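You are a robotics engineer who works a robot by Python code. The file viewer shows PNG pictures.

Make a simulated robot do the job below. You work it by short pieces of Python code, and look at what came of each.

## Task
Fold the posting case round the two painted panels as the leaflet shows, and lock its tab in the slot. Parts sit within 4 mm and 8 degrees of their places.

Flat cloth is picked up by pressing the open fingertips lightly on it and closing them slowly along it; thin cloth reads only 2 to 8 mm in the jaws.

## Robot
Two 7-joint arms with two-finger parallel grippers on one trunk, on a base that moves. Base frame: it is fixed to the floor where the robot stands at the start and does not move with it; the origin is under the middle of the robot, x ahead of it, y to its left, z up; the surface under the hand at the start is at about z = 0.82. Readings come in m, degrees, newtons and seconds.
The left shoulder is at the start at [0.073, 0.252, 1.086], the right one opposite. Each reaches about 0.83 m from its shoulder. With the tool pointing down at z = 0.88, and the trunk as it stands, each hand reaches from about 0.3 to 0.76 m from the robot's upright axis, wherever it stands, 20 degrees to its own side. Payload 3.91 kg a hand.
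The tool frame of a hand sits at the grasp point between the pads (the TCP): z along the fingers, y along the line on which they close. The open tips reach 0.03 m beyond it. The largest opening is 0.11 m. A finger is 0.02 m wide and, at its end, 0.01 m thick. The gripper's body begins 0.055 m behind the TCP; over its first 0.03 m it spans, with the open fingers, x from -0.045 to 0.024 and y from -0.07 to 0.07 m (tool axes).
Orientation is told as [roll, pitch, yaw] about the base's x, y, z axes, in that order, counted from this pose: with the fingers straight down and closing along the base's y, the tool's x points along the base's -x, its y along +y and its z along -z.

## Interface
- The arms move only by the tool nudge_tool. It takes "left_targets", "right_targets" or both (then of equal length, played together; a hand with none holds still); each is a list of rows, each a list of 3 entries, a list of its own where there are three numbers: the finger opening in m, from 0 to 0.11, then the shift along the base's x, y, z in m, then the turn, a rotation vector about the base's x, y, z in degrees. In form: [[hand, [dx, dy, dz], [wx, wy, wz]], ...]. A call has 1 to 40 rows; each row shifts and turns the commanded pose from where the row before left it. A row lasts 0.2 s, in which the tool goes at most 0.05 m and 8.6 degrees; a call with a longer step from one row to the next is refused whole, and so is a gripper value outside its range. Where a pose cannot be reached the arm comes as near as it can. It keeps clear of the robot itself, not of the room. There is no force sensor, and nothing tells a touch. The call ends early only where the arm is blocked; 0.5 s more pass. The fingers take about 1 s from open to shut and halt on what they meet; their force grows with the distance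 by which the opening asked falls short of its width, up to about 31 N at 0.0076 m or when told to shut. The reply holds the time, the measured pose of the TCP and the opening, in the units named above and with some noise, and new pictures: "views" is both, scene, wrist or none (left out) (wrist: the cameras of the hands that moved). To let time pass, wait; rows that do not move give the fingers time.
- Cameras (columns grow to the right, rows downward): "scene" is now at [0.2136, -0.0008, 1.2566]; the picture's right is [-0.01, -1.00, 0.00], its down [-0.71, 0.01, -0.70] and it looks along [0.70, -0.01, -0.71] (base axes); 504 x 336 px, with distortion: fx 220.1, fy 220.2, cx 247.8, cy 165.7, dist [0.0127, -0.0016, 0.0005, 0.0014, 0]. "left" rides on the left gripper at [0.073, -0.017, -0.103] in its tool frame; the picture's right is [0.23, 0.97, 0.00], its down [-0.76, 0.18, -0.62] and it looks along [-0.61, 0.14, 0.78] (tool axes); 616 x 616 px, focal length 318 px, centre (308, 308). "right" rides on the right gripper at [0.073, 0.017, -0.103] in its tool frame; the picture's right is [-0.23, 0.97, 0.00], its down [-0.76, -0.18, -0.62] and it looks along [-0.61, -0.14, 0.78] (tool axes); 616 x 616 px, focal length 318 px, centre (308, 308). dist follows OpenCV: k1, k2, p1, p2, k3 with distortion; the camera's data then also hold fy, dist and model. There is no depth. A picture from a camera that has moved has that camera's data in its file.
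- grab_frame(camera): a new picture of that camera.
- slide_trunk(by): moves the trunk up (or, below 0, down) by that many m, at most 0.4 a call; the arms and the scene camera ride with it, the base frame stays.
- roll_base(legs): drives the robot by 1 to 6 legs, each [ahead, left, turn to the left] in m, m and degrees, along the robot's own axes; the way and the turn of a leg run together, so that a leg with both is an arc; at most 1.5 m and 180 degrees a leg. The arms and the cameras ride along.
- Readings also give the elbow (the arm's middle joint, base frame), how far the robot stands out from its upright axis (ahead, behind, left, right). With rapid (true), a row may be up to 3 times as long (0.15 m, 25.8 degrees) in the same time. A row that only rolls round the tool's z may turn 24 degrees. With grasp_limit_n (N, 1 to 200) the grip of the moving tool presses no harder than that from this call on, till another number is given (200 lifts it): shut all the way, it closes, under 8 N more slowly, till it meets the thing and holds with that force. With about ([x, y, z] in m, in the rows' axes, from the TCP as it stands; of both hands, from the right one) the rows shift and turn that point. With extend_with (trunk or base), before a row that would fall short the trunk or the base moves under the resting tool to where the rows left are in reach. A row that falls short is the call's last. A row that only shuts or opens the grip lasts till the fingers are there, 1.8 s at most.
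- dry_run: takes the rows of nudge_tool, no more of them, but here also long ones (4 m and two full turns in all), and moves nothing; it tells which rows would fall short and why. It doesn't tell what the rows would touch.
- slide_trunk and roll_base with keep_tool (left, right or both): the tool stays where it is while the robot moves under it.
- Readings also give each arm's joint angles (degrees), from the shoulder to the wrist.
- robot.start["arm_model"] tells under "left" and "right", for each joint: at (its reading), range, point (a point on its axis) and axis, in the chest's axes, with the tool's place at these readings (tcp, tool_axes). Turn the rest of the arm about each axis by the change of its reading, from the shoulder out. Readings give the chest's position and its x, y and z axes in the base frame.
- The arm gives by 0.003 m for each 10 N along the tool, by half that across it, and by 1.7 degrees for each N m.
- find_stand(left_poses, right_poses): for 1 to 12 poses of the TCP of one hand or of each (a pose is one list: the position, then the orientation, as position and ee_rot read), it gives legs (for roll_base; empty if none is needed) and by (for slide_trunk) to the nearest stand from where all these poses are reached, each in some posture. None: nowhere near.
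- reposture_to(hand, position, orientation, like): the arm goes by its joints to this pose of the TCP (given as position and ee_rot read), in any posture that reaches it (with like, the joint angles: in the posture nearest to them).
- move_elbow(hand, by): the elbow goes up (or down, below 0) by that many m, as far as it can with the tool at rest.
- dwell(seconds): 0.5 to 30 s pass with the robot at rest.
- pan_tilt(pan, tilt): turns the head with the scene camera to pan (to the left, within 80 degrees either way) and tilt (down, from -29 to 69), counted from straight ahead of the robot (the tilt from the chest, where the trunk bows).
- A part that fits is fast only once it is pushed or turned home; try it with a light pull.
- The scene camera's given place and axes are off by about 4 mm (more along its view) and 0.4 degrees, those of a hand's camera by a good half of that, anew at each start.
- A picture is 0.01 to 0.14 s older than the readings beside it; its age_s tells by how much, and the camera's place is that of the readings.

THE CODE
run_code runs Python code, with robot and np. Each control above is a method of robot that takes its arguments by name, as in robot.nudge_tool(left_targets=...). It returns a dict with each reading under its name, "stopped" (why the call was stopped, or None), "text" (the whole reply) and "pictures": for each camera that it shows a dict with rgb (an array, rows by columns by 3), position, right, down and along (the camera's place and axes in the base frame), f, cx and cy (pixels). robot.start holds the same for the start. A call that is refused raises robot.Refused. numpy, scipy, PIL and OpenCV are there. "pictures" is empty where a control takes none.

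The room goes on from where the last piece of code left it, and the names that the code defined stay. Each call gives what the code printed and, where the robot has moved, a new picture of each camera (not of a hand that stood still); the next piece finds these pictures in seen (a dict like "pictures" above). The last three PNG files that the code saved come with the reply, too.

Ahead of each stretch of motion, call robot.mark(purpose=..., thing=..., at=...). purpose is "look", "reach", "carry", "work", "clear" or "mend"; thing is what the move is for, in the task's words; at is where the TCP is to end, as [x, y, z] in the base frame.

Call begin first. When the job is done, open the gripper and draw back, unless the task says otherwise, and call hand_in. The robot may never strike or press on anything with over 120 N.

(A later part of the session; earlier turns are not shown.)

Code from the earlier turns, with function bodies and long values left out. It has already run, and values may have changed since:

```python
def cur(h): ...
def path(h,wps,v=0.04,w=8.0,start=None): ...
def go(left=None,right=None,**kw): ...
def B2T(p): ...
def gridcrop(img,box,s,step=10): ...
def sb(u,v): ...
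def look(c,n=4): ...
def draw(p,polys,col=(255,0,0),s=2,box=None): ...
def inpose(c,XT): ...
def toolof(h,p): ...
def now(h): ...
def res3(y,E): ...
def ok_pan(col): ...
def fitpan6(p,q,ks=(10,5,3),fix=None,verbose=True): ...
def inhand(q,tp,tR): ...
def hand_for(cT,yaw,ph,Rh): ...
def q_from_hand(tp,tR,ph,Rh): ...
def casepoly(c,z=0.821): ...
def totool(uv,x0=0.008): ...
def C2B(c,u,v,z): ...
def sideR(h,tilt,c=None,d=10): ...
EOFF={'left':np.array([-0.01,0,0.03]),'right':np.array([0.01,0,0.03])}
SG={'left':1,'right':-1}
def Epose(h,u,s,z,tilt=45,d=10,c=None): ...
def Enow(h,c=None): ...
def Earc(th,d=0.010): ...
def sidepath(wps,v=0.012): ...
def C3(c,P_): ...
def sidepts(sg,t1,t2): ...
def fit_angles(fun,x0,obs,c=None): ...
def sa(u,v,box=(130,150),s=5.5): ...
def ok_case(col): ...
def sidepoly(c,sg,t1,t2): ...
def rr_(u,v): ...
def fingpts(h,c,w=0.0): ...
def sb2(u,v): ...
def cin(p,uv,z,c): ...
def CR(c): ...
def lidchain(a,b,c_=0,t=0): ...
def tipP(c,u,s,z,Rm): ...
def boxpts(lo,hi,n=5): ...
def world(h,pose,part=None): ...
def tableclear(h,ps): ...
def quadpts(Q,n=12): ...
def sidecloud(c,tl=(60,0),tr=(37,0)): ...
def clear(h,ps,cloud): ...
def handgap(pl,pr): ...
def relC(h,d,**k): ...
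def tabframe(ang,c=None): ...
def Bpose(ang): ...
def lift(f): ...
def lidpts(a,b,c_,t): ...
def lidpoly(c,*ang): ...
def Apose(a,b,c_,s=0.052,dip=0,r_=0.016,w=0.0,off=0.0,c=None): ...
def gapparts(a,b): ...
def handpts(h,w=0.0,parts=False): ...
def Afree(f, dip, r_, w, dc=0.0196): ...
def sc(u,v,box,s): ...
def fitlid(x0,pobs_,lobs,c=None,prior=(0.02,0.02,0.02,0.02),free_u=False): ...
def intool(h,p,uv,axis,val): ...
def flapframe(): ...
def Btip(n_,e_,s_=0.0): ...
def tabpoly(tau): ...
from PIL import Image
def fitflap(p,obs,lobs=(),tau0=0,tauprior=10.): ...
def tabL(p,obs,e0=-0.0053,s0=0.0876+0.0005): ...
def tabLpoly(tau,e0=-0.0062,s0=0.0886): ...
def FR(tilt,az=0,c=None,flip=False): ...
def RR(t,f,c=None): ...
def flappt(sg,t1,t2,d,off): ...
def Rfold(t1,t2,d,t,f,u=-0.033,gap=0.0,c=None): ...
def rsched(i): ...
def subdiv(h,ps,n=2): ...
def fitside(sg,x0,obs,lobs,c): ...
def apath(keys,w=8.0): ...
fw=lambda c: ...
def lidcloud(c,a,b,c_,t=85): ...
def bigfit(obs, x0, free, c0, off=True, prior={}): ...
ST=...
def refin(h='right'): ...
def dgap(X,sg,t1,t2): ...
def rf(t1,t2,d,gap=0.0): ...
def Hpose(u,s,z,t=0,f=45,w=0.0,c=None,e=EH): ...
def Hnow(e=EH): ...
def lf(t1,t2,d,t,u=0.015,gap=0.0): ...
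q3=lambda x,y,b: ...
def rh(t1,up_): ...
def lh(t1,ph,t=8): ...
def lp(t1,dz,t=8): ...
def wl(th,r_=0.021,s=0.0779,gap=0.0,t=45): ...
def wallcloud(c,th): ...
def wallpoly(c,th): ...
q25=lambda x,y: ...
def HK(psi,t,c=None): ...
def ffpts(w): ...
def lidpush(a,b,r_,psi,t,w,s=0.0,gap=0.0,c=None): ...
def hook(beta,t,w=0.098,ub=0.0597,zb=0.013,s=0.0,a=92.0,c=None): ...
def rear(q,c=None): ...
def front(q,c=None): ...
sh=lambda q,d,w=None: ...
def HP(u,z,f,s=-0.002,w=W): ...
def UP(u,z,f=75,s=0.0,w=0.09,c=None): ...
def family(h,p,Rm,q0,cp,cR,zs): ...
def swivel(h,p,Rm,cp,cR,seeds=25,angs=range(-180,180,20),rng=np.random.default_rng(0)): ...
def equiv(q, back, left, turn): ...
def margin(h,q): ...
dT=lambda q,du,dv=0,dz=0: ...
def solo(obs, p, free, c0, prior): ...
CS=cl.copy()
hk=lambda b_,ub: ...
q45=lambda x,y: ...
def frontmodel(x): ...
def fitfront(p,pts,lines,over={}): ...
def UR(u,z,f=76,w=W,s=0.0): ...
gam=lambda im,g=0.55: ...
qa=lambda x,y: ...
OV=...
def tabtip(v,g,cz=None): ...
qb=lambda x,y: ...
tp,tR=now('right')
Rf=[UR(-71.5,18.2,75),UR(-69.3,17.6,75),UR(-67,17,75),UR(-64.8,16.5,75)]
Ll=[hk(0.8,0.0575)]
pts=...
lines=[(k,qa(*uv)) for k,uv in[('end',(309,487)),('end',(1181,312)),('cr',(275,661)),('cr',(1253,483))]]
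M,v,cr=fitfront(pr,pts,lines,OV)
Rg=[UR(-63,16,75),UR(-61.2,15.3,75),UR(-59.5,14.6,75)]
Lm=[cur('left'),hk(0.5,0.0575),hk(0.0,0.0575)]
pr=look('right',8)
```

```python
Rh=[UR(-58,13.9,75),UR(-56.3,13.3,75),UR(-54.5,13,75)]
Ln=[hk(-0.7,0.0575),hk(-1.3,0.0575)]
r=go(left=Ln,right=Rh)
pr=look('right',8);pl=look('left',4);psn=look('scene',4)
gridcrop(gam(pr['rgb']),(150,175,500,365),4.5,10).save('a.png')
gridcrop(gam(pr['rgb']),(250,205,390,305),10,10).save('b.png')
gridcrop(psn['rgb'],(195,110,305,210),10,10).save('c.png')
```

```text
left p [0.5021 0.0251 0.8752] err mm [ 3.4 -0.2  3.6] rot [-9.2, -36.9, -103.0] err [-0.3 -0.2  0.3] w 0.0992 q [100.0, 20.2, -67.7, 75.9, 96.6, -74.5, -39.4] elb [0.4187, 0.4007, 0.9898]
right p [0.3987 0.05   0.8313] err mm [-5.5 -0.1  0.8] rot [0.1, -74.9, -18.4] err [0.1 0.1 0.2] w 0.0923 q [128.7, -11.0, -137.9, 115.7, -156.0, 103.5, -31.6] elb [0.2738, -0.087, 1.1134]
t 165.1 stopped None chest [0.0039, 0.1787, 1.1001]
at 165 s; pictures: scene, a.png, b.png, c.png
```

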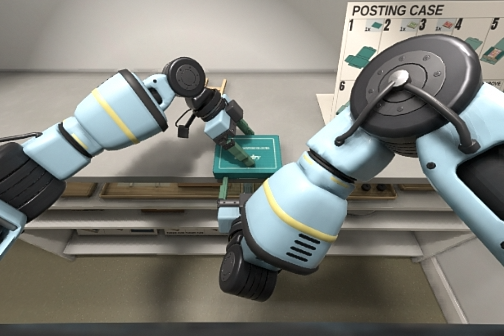

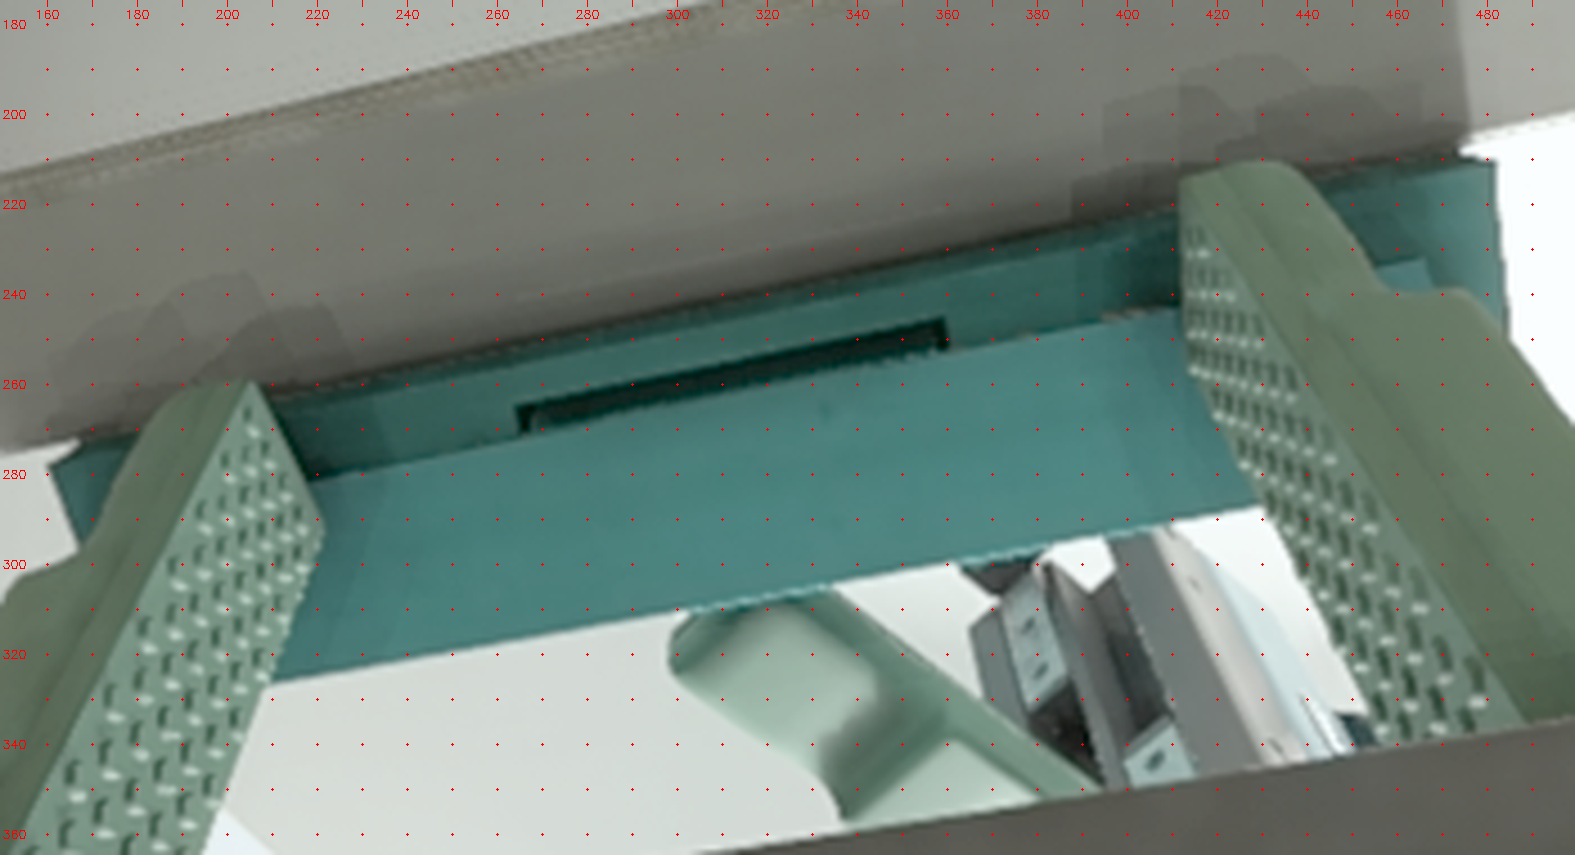

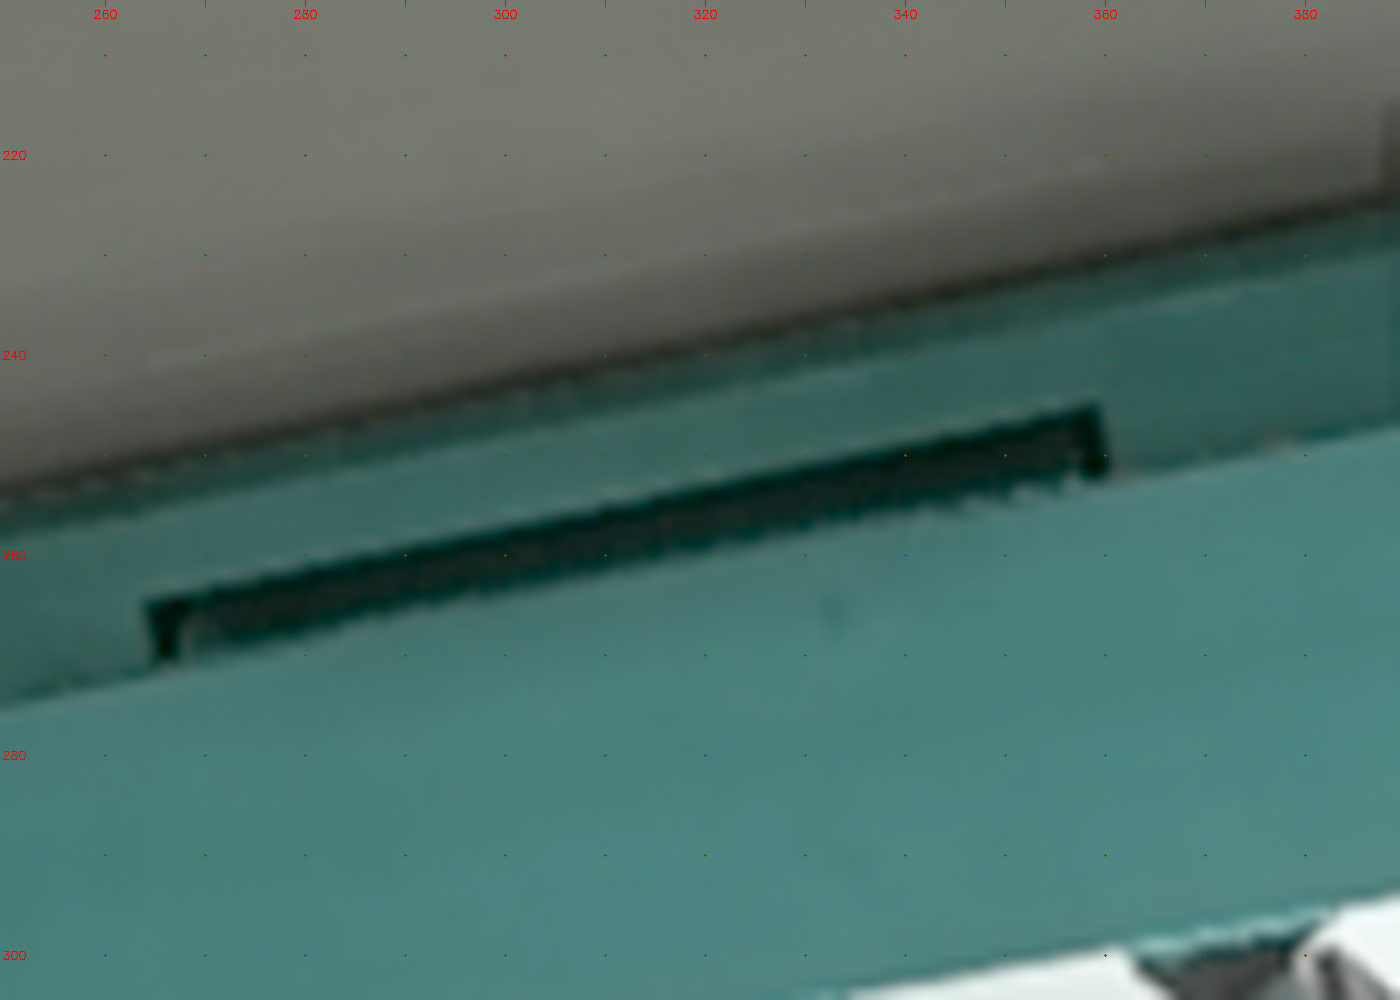

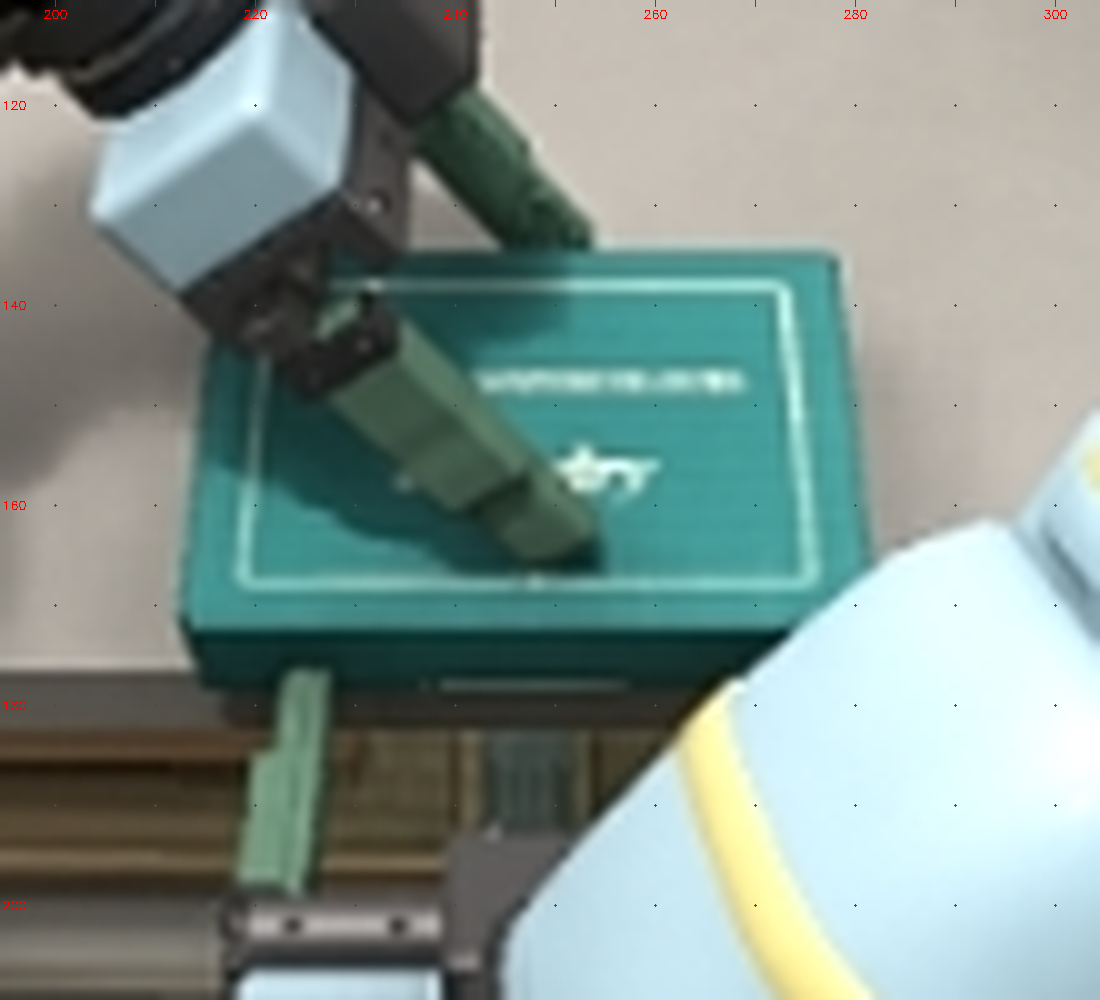

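```python
pR=look('right');pL=look('left');pS=look('scene')
Image.fromarray(gam(pR['rgb'])).resize((924,924),Image.LANCZOS).save('a.png')
Image.fromarray(pL['rgb']).resize((924,924),Image.LANCZOS).save('b.png')
Image.fromarray(pS['rgb']).resize((1260,840),Image.LANCZOS).save('c.png')
```

```text
at 165 s; pictures: a.png, b.png, c.png
```

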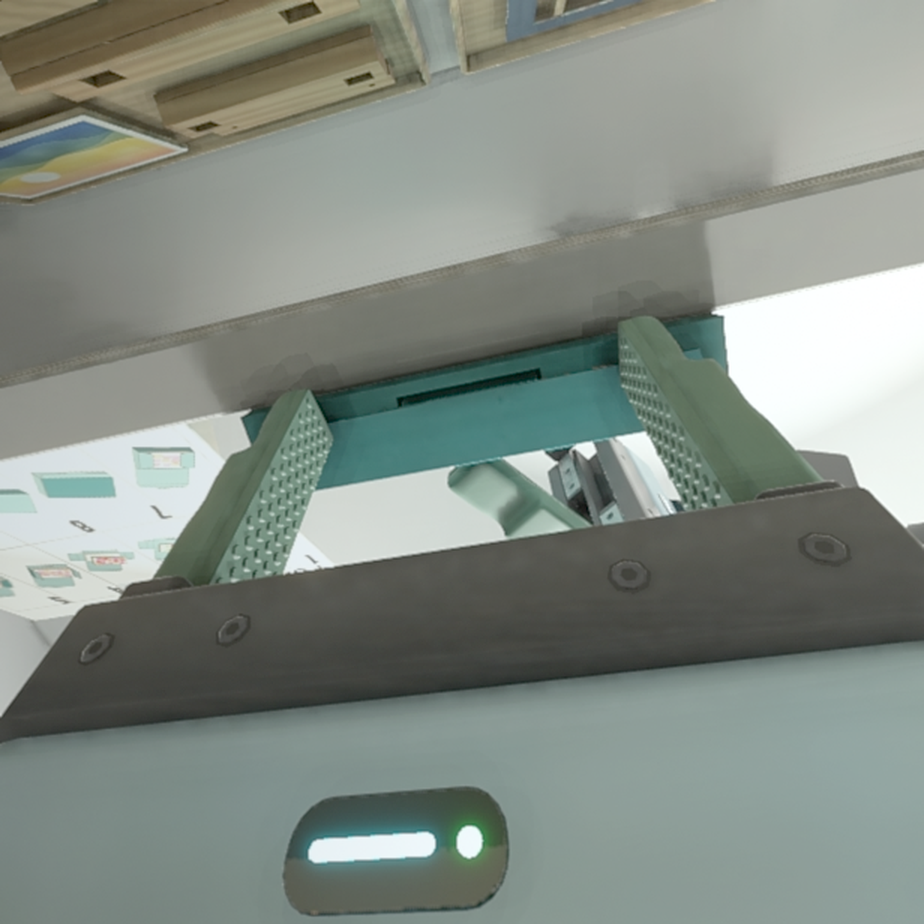

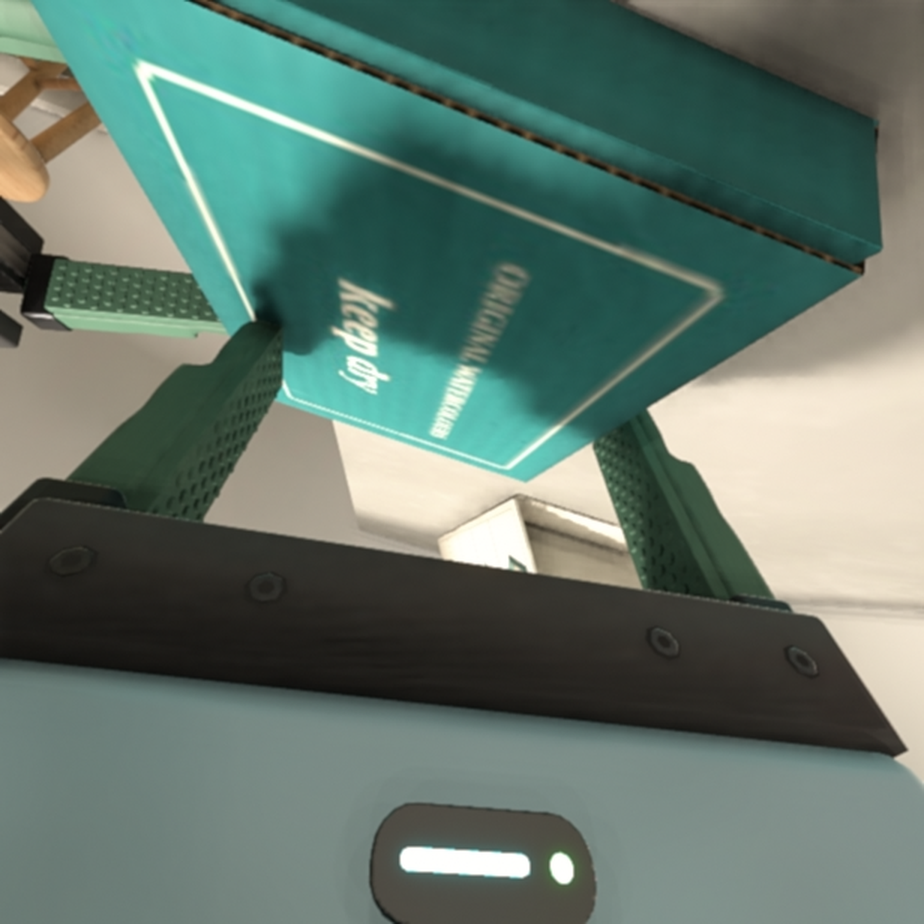

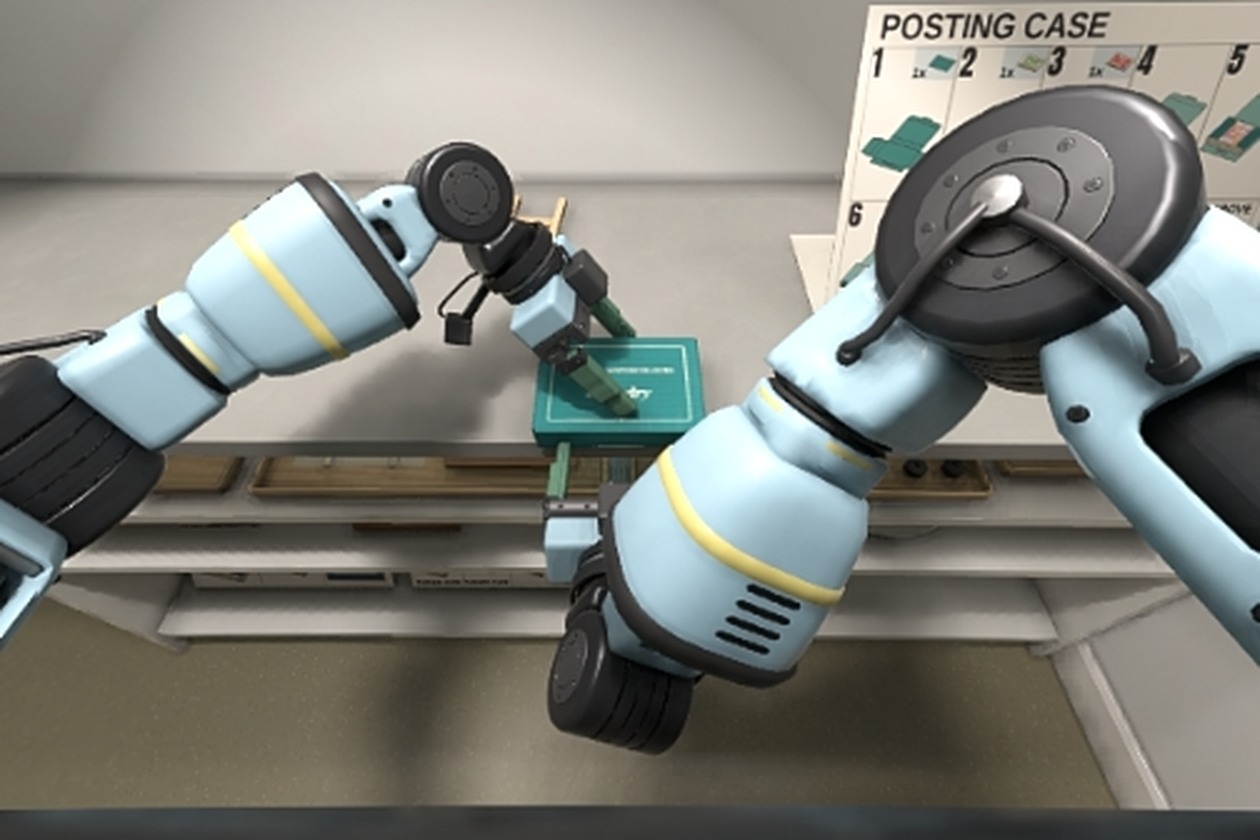

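```python
q=UR(-66,13,75)
print(q[0],cur('right')[0],q[2])
robot.mark(purpose="clear",thing="tab",at=[float(x) for x in UR(-93,13,75)[0]])
r=go(right=path('right',[q],v=0.004))
pR=look('right');pL=look('left')
gridcrop(gam(pR['rgb']),(130,180,510,360),3).save('a.png')
```

```text
[0.3933 0.0537 0.8305] [0.4042 0.0501 0.8305] 0.092
right p [0.3913 0.0519 0.8307] err mm [-2.  -1.8  0.2] rot [0.0, -75.0, -18.6] err [-0.   0.  -0.1] w 0.0923 q [128.3, -11.5, -137.8, 116.7, -155.7, 105.0, -31.1] elb [0.2761, -0.0848, 1.112]
t 166.2 stopped None chest [0.0042, 0.1786, 1.1]
at 166 s; pictures: scene, right, a.png
```

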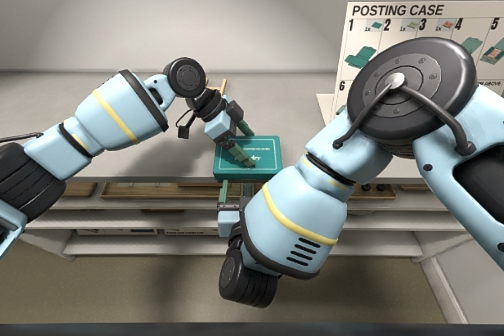

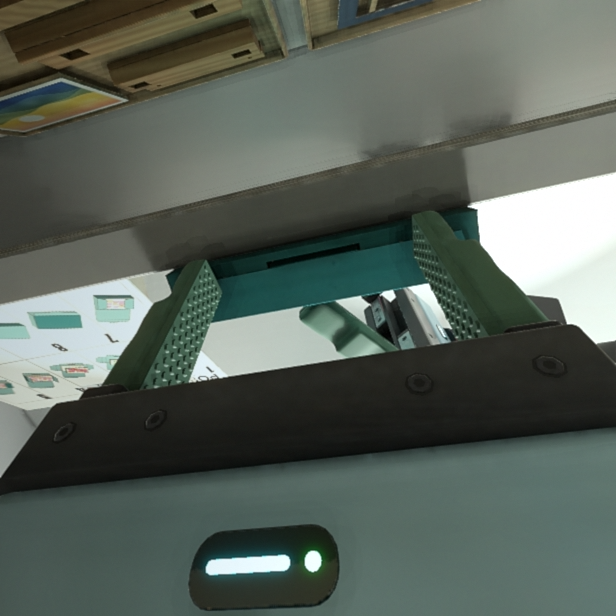

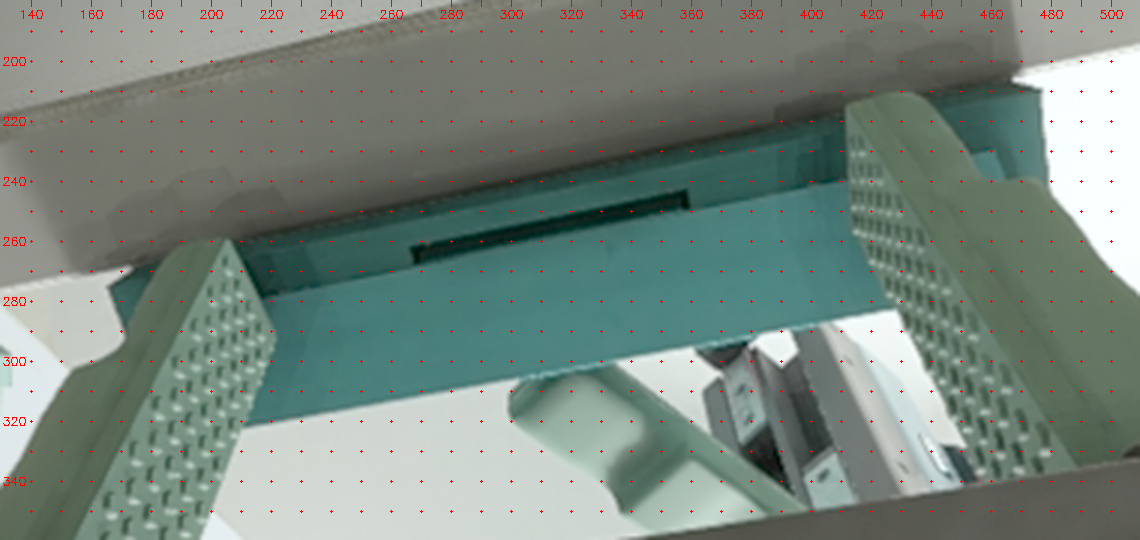

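```python
r=go(right=path('right',[UR(-76,13,75)],v=0.005))
pR=look('right');pL=look('left')
gridcrop(gam(pR['rgb']),(130,180,510,360),3).save('a.png')
Image.fromarray(pL['rgb']).resize((924,924),Image.LANCZOS).save('b.png')
```

```text
right p [0.3821 0.055  0.8312] err mm [-1.7 -1.9  0.7] rot [0.1, -75.0, -18.7] err [ 0.  -0.  -0.1] w 0.0923 q [127.9, -12.0, -137.5, 117.9, -155.2, 106.8, -30.5] elb [0.2769, -0.0836, 1.1103]
t 166.9 stopped None chest [0.0041, 0.1786, 1.1]
at 167 s; pictures: scene, right, a.png, b.png
```

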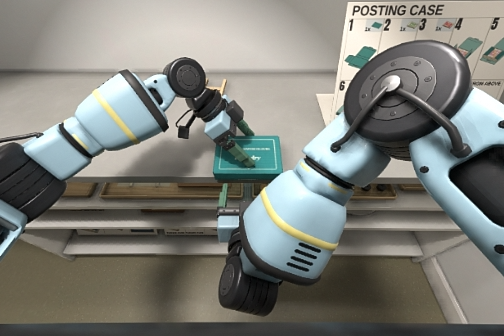

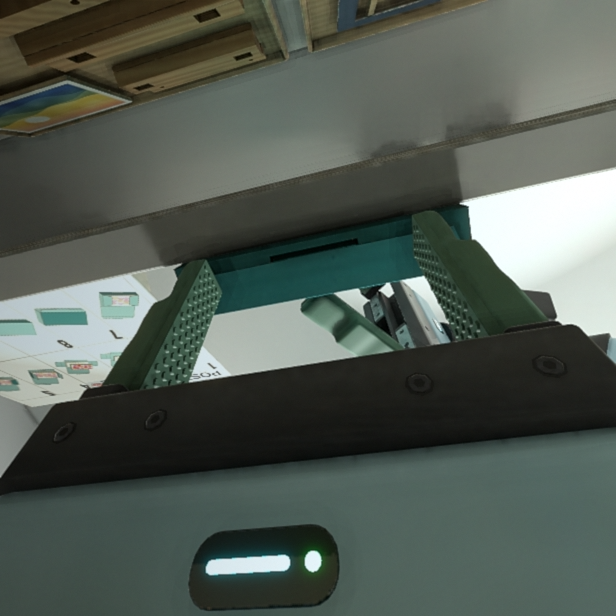

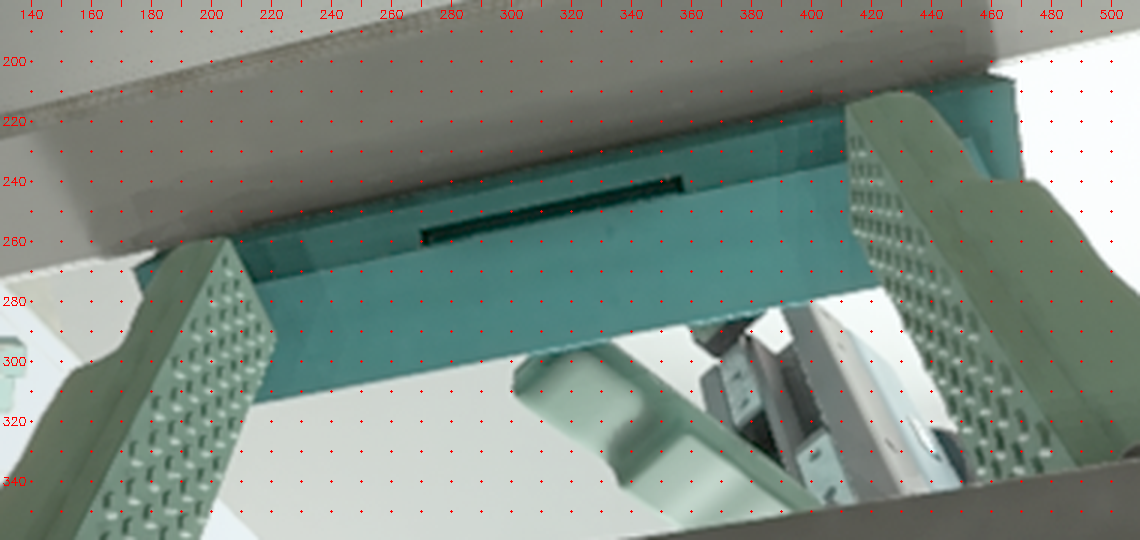

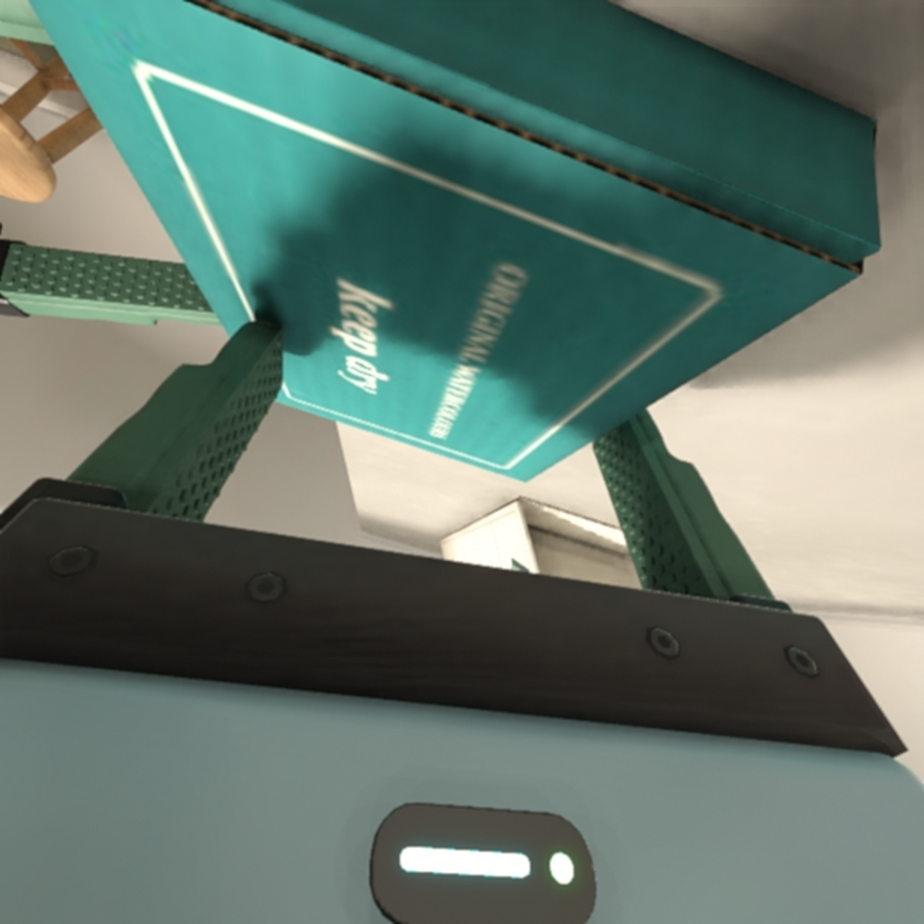

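```python
q=dT(cur('left'),0.005,0,0.016)
robot.mark(purpose="clear",thing="posting case lid",at=[float(x) for x in q[0]])
r=go(left=path('left',[dT(cur('left'),0.003,0,0.007)+(0.0035,),q],v=0.006))
pR=look('right');pL=look('left')
gridcrop(gam(pR['rgb']),(130,180,510,360),3).save('a.png')
Image.fromarray(pL['rgb']).resize((924,924),Image.LANCZOS).save('b.png')
print(EOFF,SG)
```

```text
left p [0.5049 0.0241 0.888 ] err mm [1.5 0.4 0.4] rot [-9.6, -36.7, -103.0] err [-0.1  0.   0.1] w 0.0984 q [101.3, 19.7, -67.0, 74.9, 97.2, -76.1, -39.2] elb [0.4227, 0.3947, 0.9966]
t 168.4 stopped None chest [0.0043, 0.1786, 1.1]
{'left': array([-0.01,  0.  ,  0.03]), 'right': array([0.01, 0.  , 0.03])} {'left': 1, 'right': -1}
at 168 s; pictures: scene, left, a.png, b.png
```

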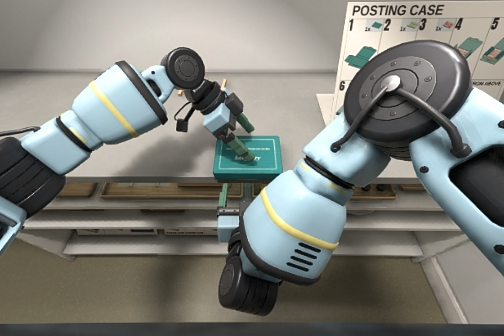

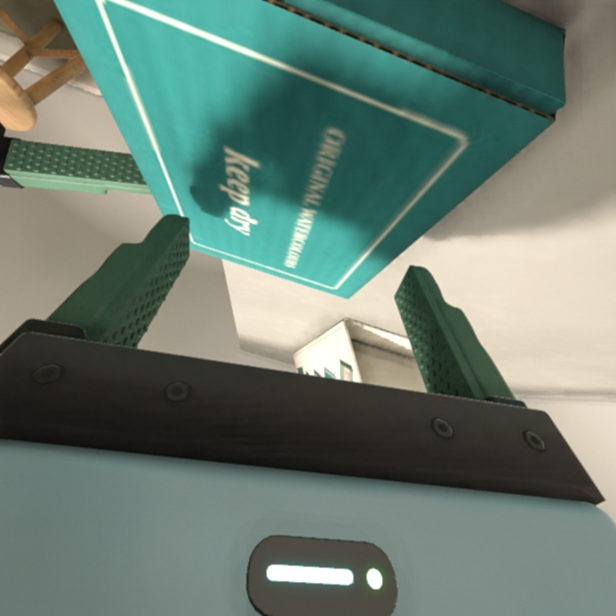

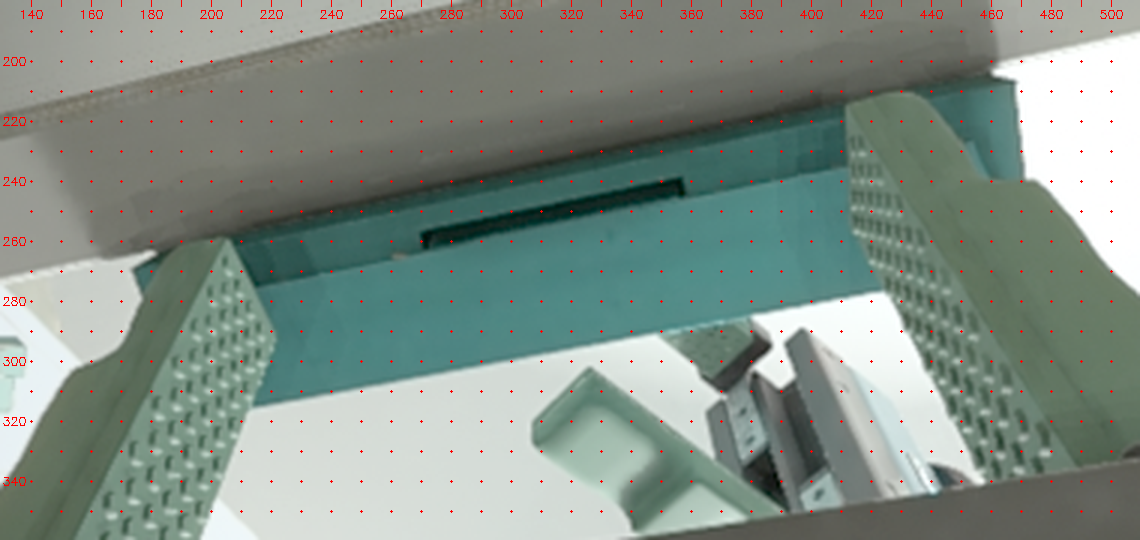

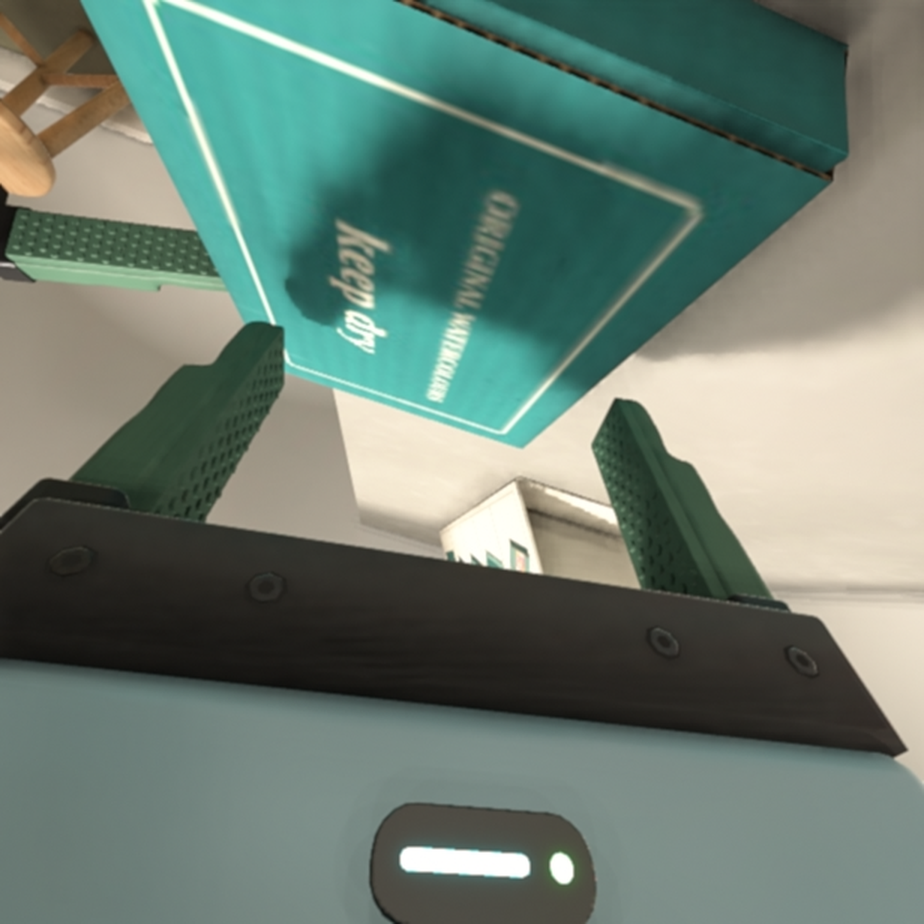

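```python
pS=look('scene')
print(ST)
a=gridcrop(gam(pL['rgb'],0.7),(480,0,600,140),6); b=gridcrop(gam(pL['rgb'],0.7),(170,200,380,320),4)
im=Image.new('RGB',(a.width+b.width,max(a.height,b.height)));im.paste(a,(0,0));im.paste(b,(a.width,0));im.save('a.png')
gridcrop(gam(pS['rgb'],0.8),(200,120,300,195),10).save('b.png')
a=gridcrop(gam(pR['rgb']),(160,230,240,320),8); b=gridcrop(gam(pR['rgb']),(420,190,500,280),8)
im=Image.new('RGB',(a.width+b.width,max(a.height,b.height)));im.paste(a,(0,0));im.paste(b,(a.width,0));im.save('c.png')
```

```text
{'l1': 84, 'l2': 88, 'r1': 84, 'r2': 88, 'd1': 84, 'd2': 78, 'd3': 45, 'd4': 85, 'f': 92, 'hs': 27, 'fl': 40, 'hb': 29, 'pu': -1.6, 'ps': 0, 'py': 0, 'pz': 845, 's0': 3.3, 's1': 7.6, 'g': 1.5, 'hf': 28.4, 'll': 119}
at 168 s; pictures: a.png, b.png, c.png
```

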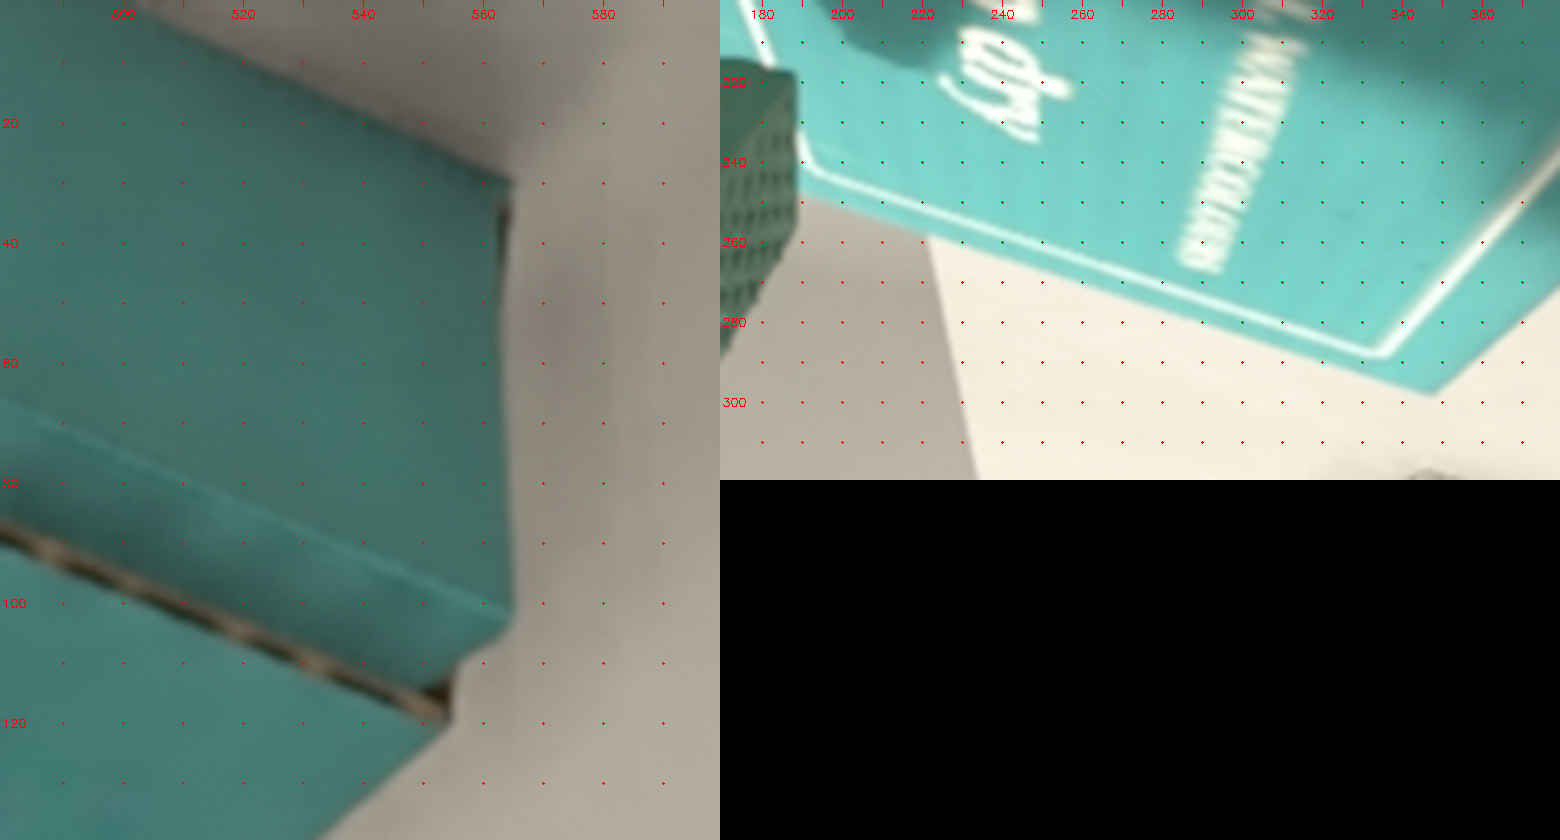

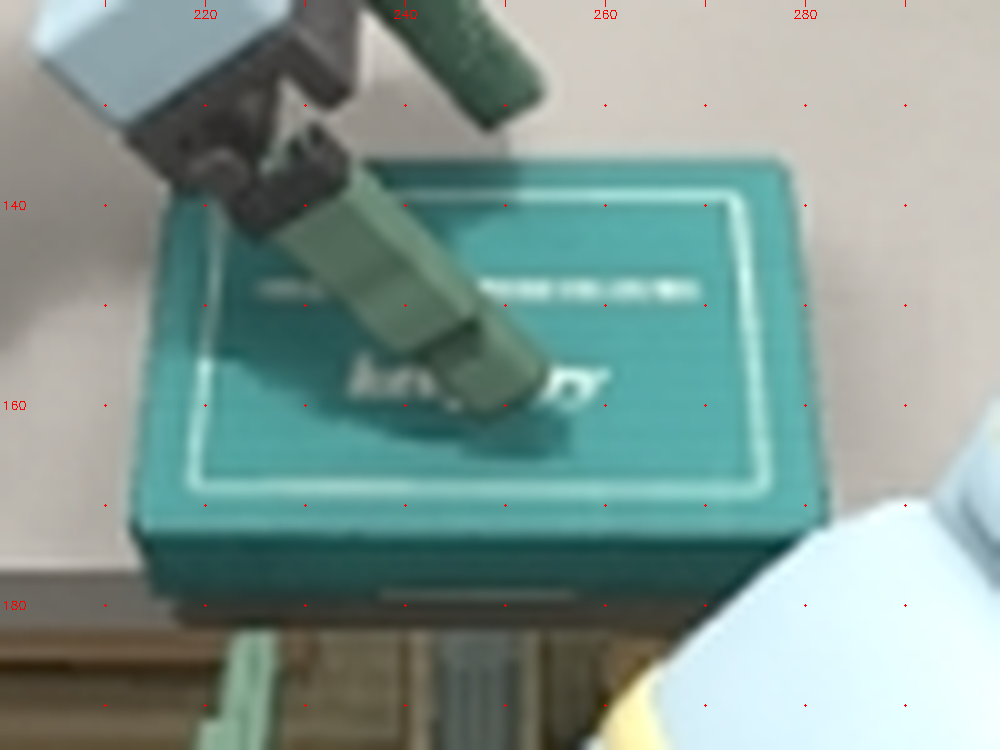

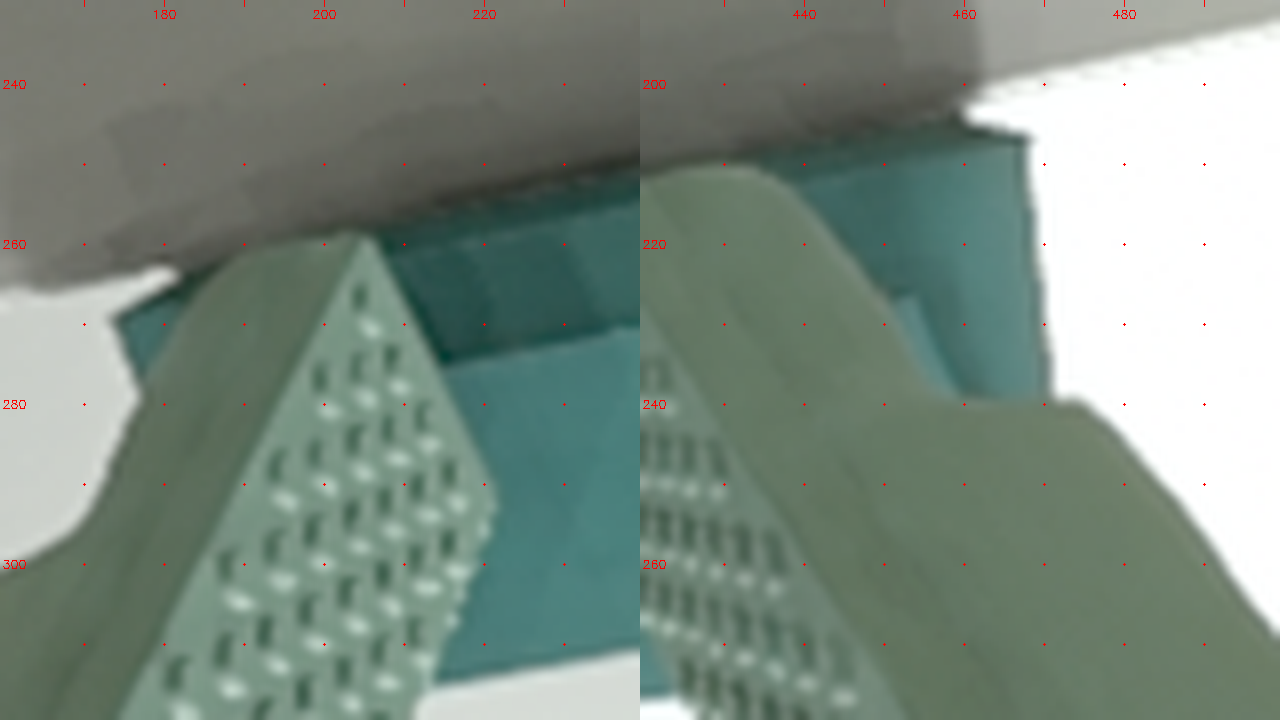

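```python
S0=dict(ST);S0.update(d1=92,d2=88,d3=88,l1=79,l2=100,r1=79,r2=100,f=90,hs=26.5)
obs=[(pL,'D',1,(554,119)),(pL,'D',6,(348,297.5)),(pL,'L',4,(564,102.5)),(pL,'L',5,(563.5,31.5)),(pL,'D',(6,7),(200,251)),(pL,'D',(1,2),(480,87.7)),(pL,'D',(2,7),(56,0)),(pL,'D',(2,7),(163,216.7)),(pL,'L',(1,4),(480,66.5)),
 (pR,'F',2,(467.3,207.5)),(pR,'F',3,(174.3,269.8)),(pS,'D',2,(214,172.5)),(pS,'D',6,(277,135.7))]
cF,vF=bigfit(obs,S0,['d1','d2','l1'],CS)
draw(pS,lidpoly(cF,vF['d1'],vF['d2'],88,85)+sidepoly(cF,1,vF['l1'],100)+sidepoly(cF,-1,80,100),s=10,box=(200,120,300,195)).save('a.png')
```

```text
case [0.4531 0.1748] -0.03 {'d1': np.float64(93.8), 'd2': np.float64(85.3), 'l1': np.float64(85.7)}
off [-0.2  1.3 -0.4  0.4 -0.9 -0.8 -0.2 -0.4 -0.4]
res [ 0.4 -0.7 -0.1 -0.2  0.9  0.8 -1.3 -0.  -0.  -0.  -0.4  1.  -0.1  0.2  0.2 -0.1 -0.1 -0.9 -0.2  0.7 -0. ]
at 168 s; pictures: a.png
```

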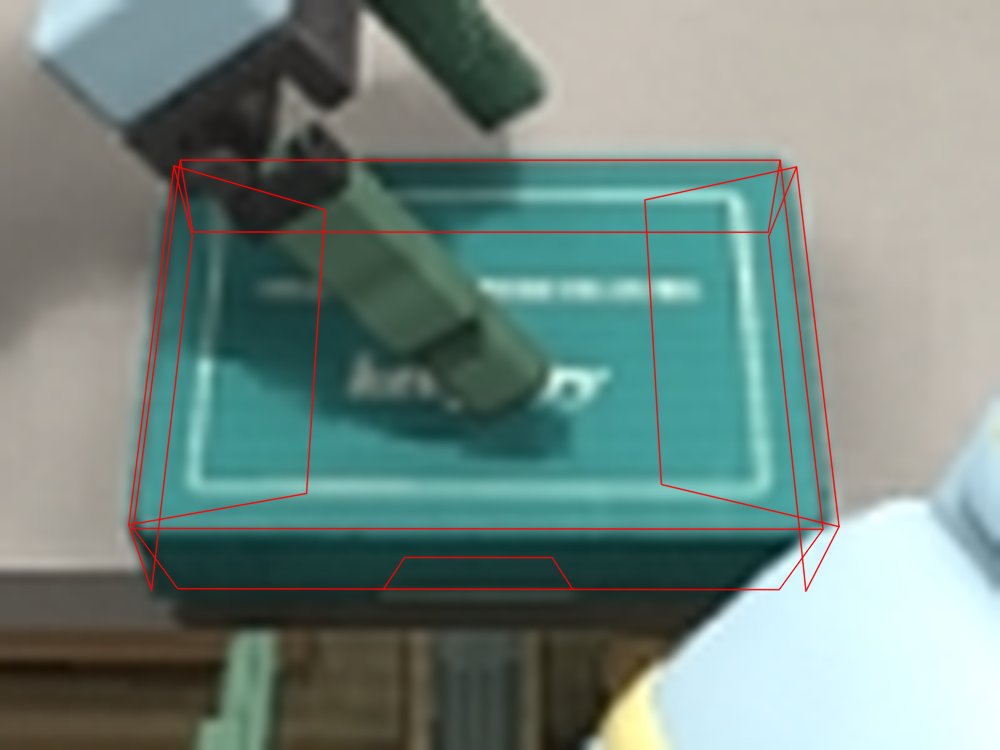

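```python
def ray(p,uv):
    d=np.array(p['along'])+np.array(p['right'])*(uv[0]-p['cx'])/p['f']+np.array(p['down'])*(uv[1]-p['cy'])/p['f'];return np.array(p['position']),d
def onz(p,uv,z,c):
    o,d=ray(p,uv);X=o+d*(z-o[2])/d[2];return (inpose(c,B2T(X))*1000).round(1)
print('cam',inpose(cF,B2T(pL['position'])).round(4))
for n,uv,z in [('backwall bottom',(565.5,30),0.8203),('wall bottom',(562.3,32.5),0.8207),('table line',(503,0),0.8203),('wall top',(565,103),0.8477),('wall top b',(480,66.5),0.8477),('lid top back-left',(554.7,120),0.8507),('lid top edge',(480,89.5),0.8507),('lid back-right',(348,298),0.8507),('lid right edge',(200,251),0.8507),('lid front',(54.7,0),0.8515),('lid front',(162,216.7),0.8515)]:
    print(n,onz(pL,uv,z,cF))
# printed frame corners
for uv in [(698/1.5,210/1.5),(335.5,287.5),(193,242.5),(152/1.5,0)]: print('frame',onz(pL,uv,0.8507,cF))
```

```text
cam [0.0092 0.1281 0.924 ]
backwall bottom [ 57.8  79.4 820.3]
wall bottom [ 57.4  79.  820.7]
table line [ 39.8  79.6 820.3]
wall top [ 56.8  81.5 847.7]
wall top b [ 35.7  81.5 847.7]
lid top back-left [ 56.5  79.5 850.7]
lid top edge [ 37.8  79.3 850.7]
lid back-right [ 56.6 -74.8 850.7]
lid right edge [-47.7 -78.  850.7]
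lid front [-62.2  61.5 851.5]
lid front [-63.4 -41.8 851.5]
frame [ 43.3  66.9 850.7]
frame [ 44.1 -63.2 850.7]
frame [-50.6 -66.9 850.7]
frame [-49.9  65.4 850.7]
at 168 s; pictures: none, as the robot has not moved
```

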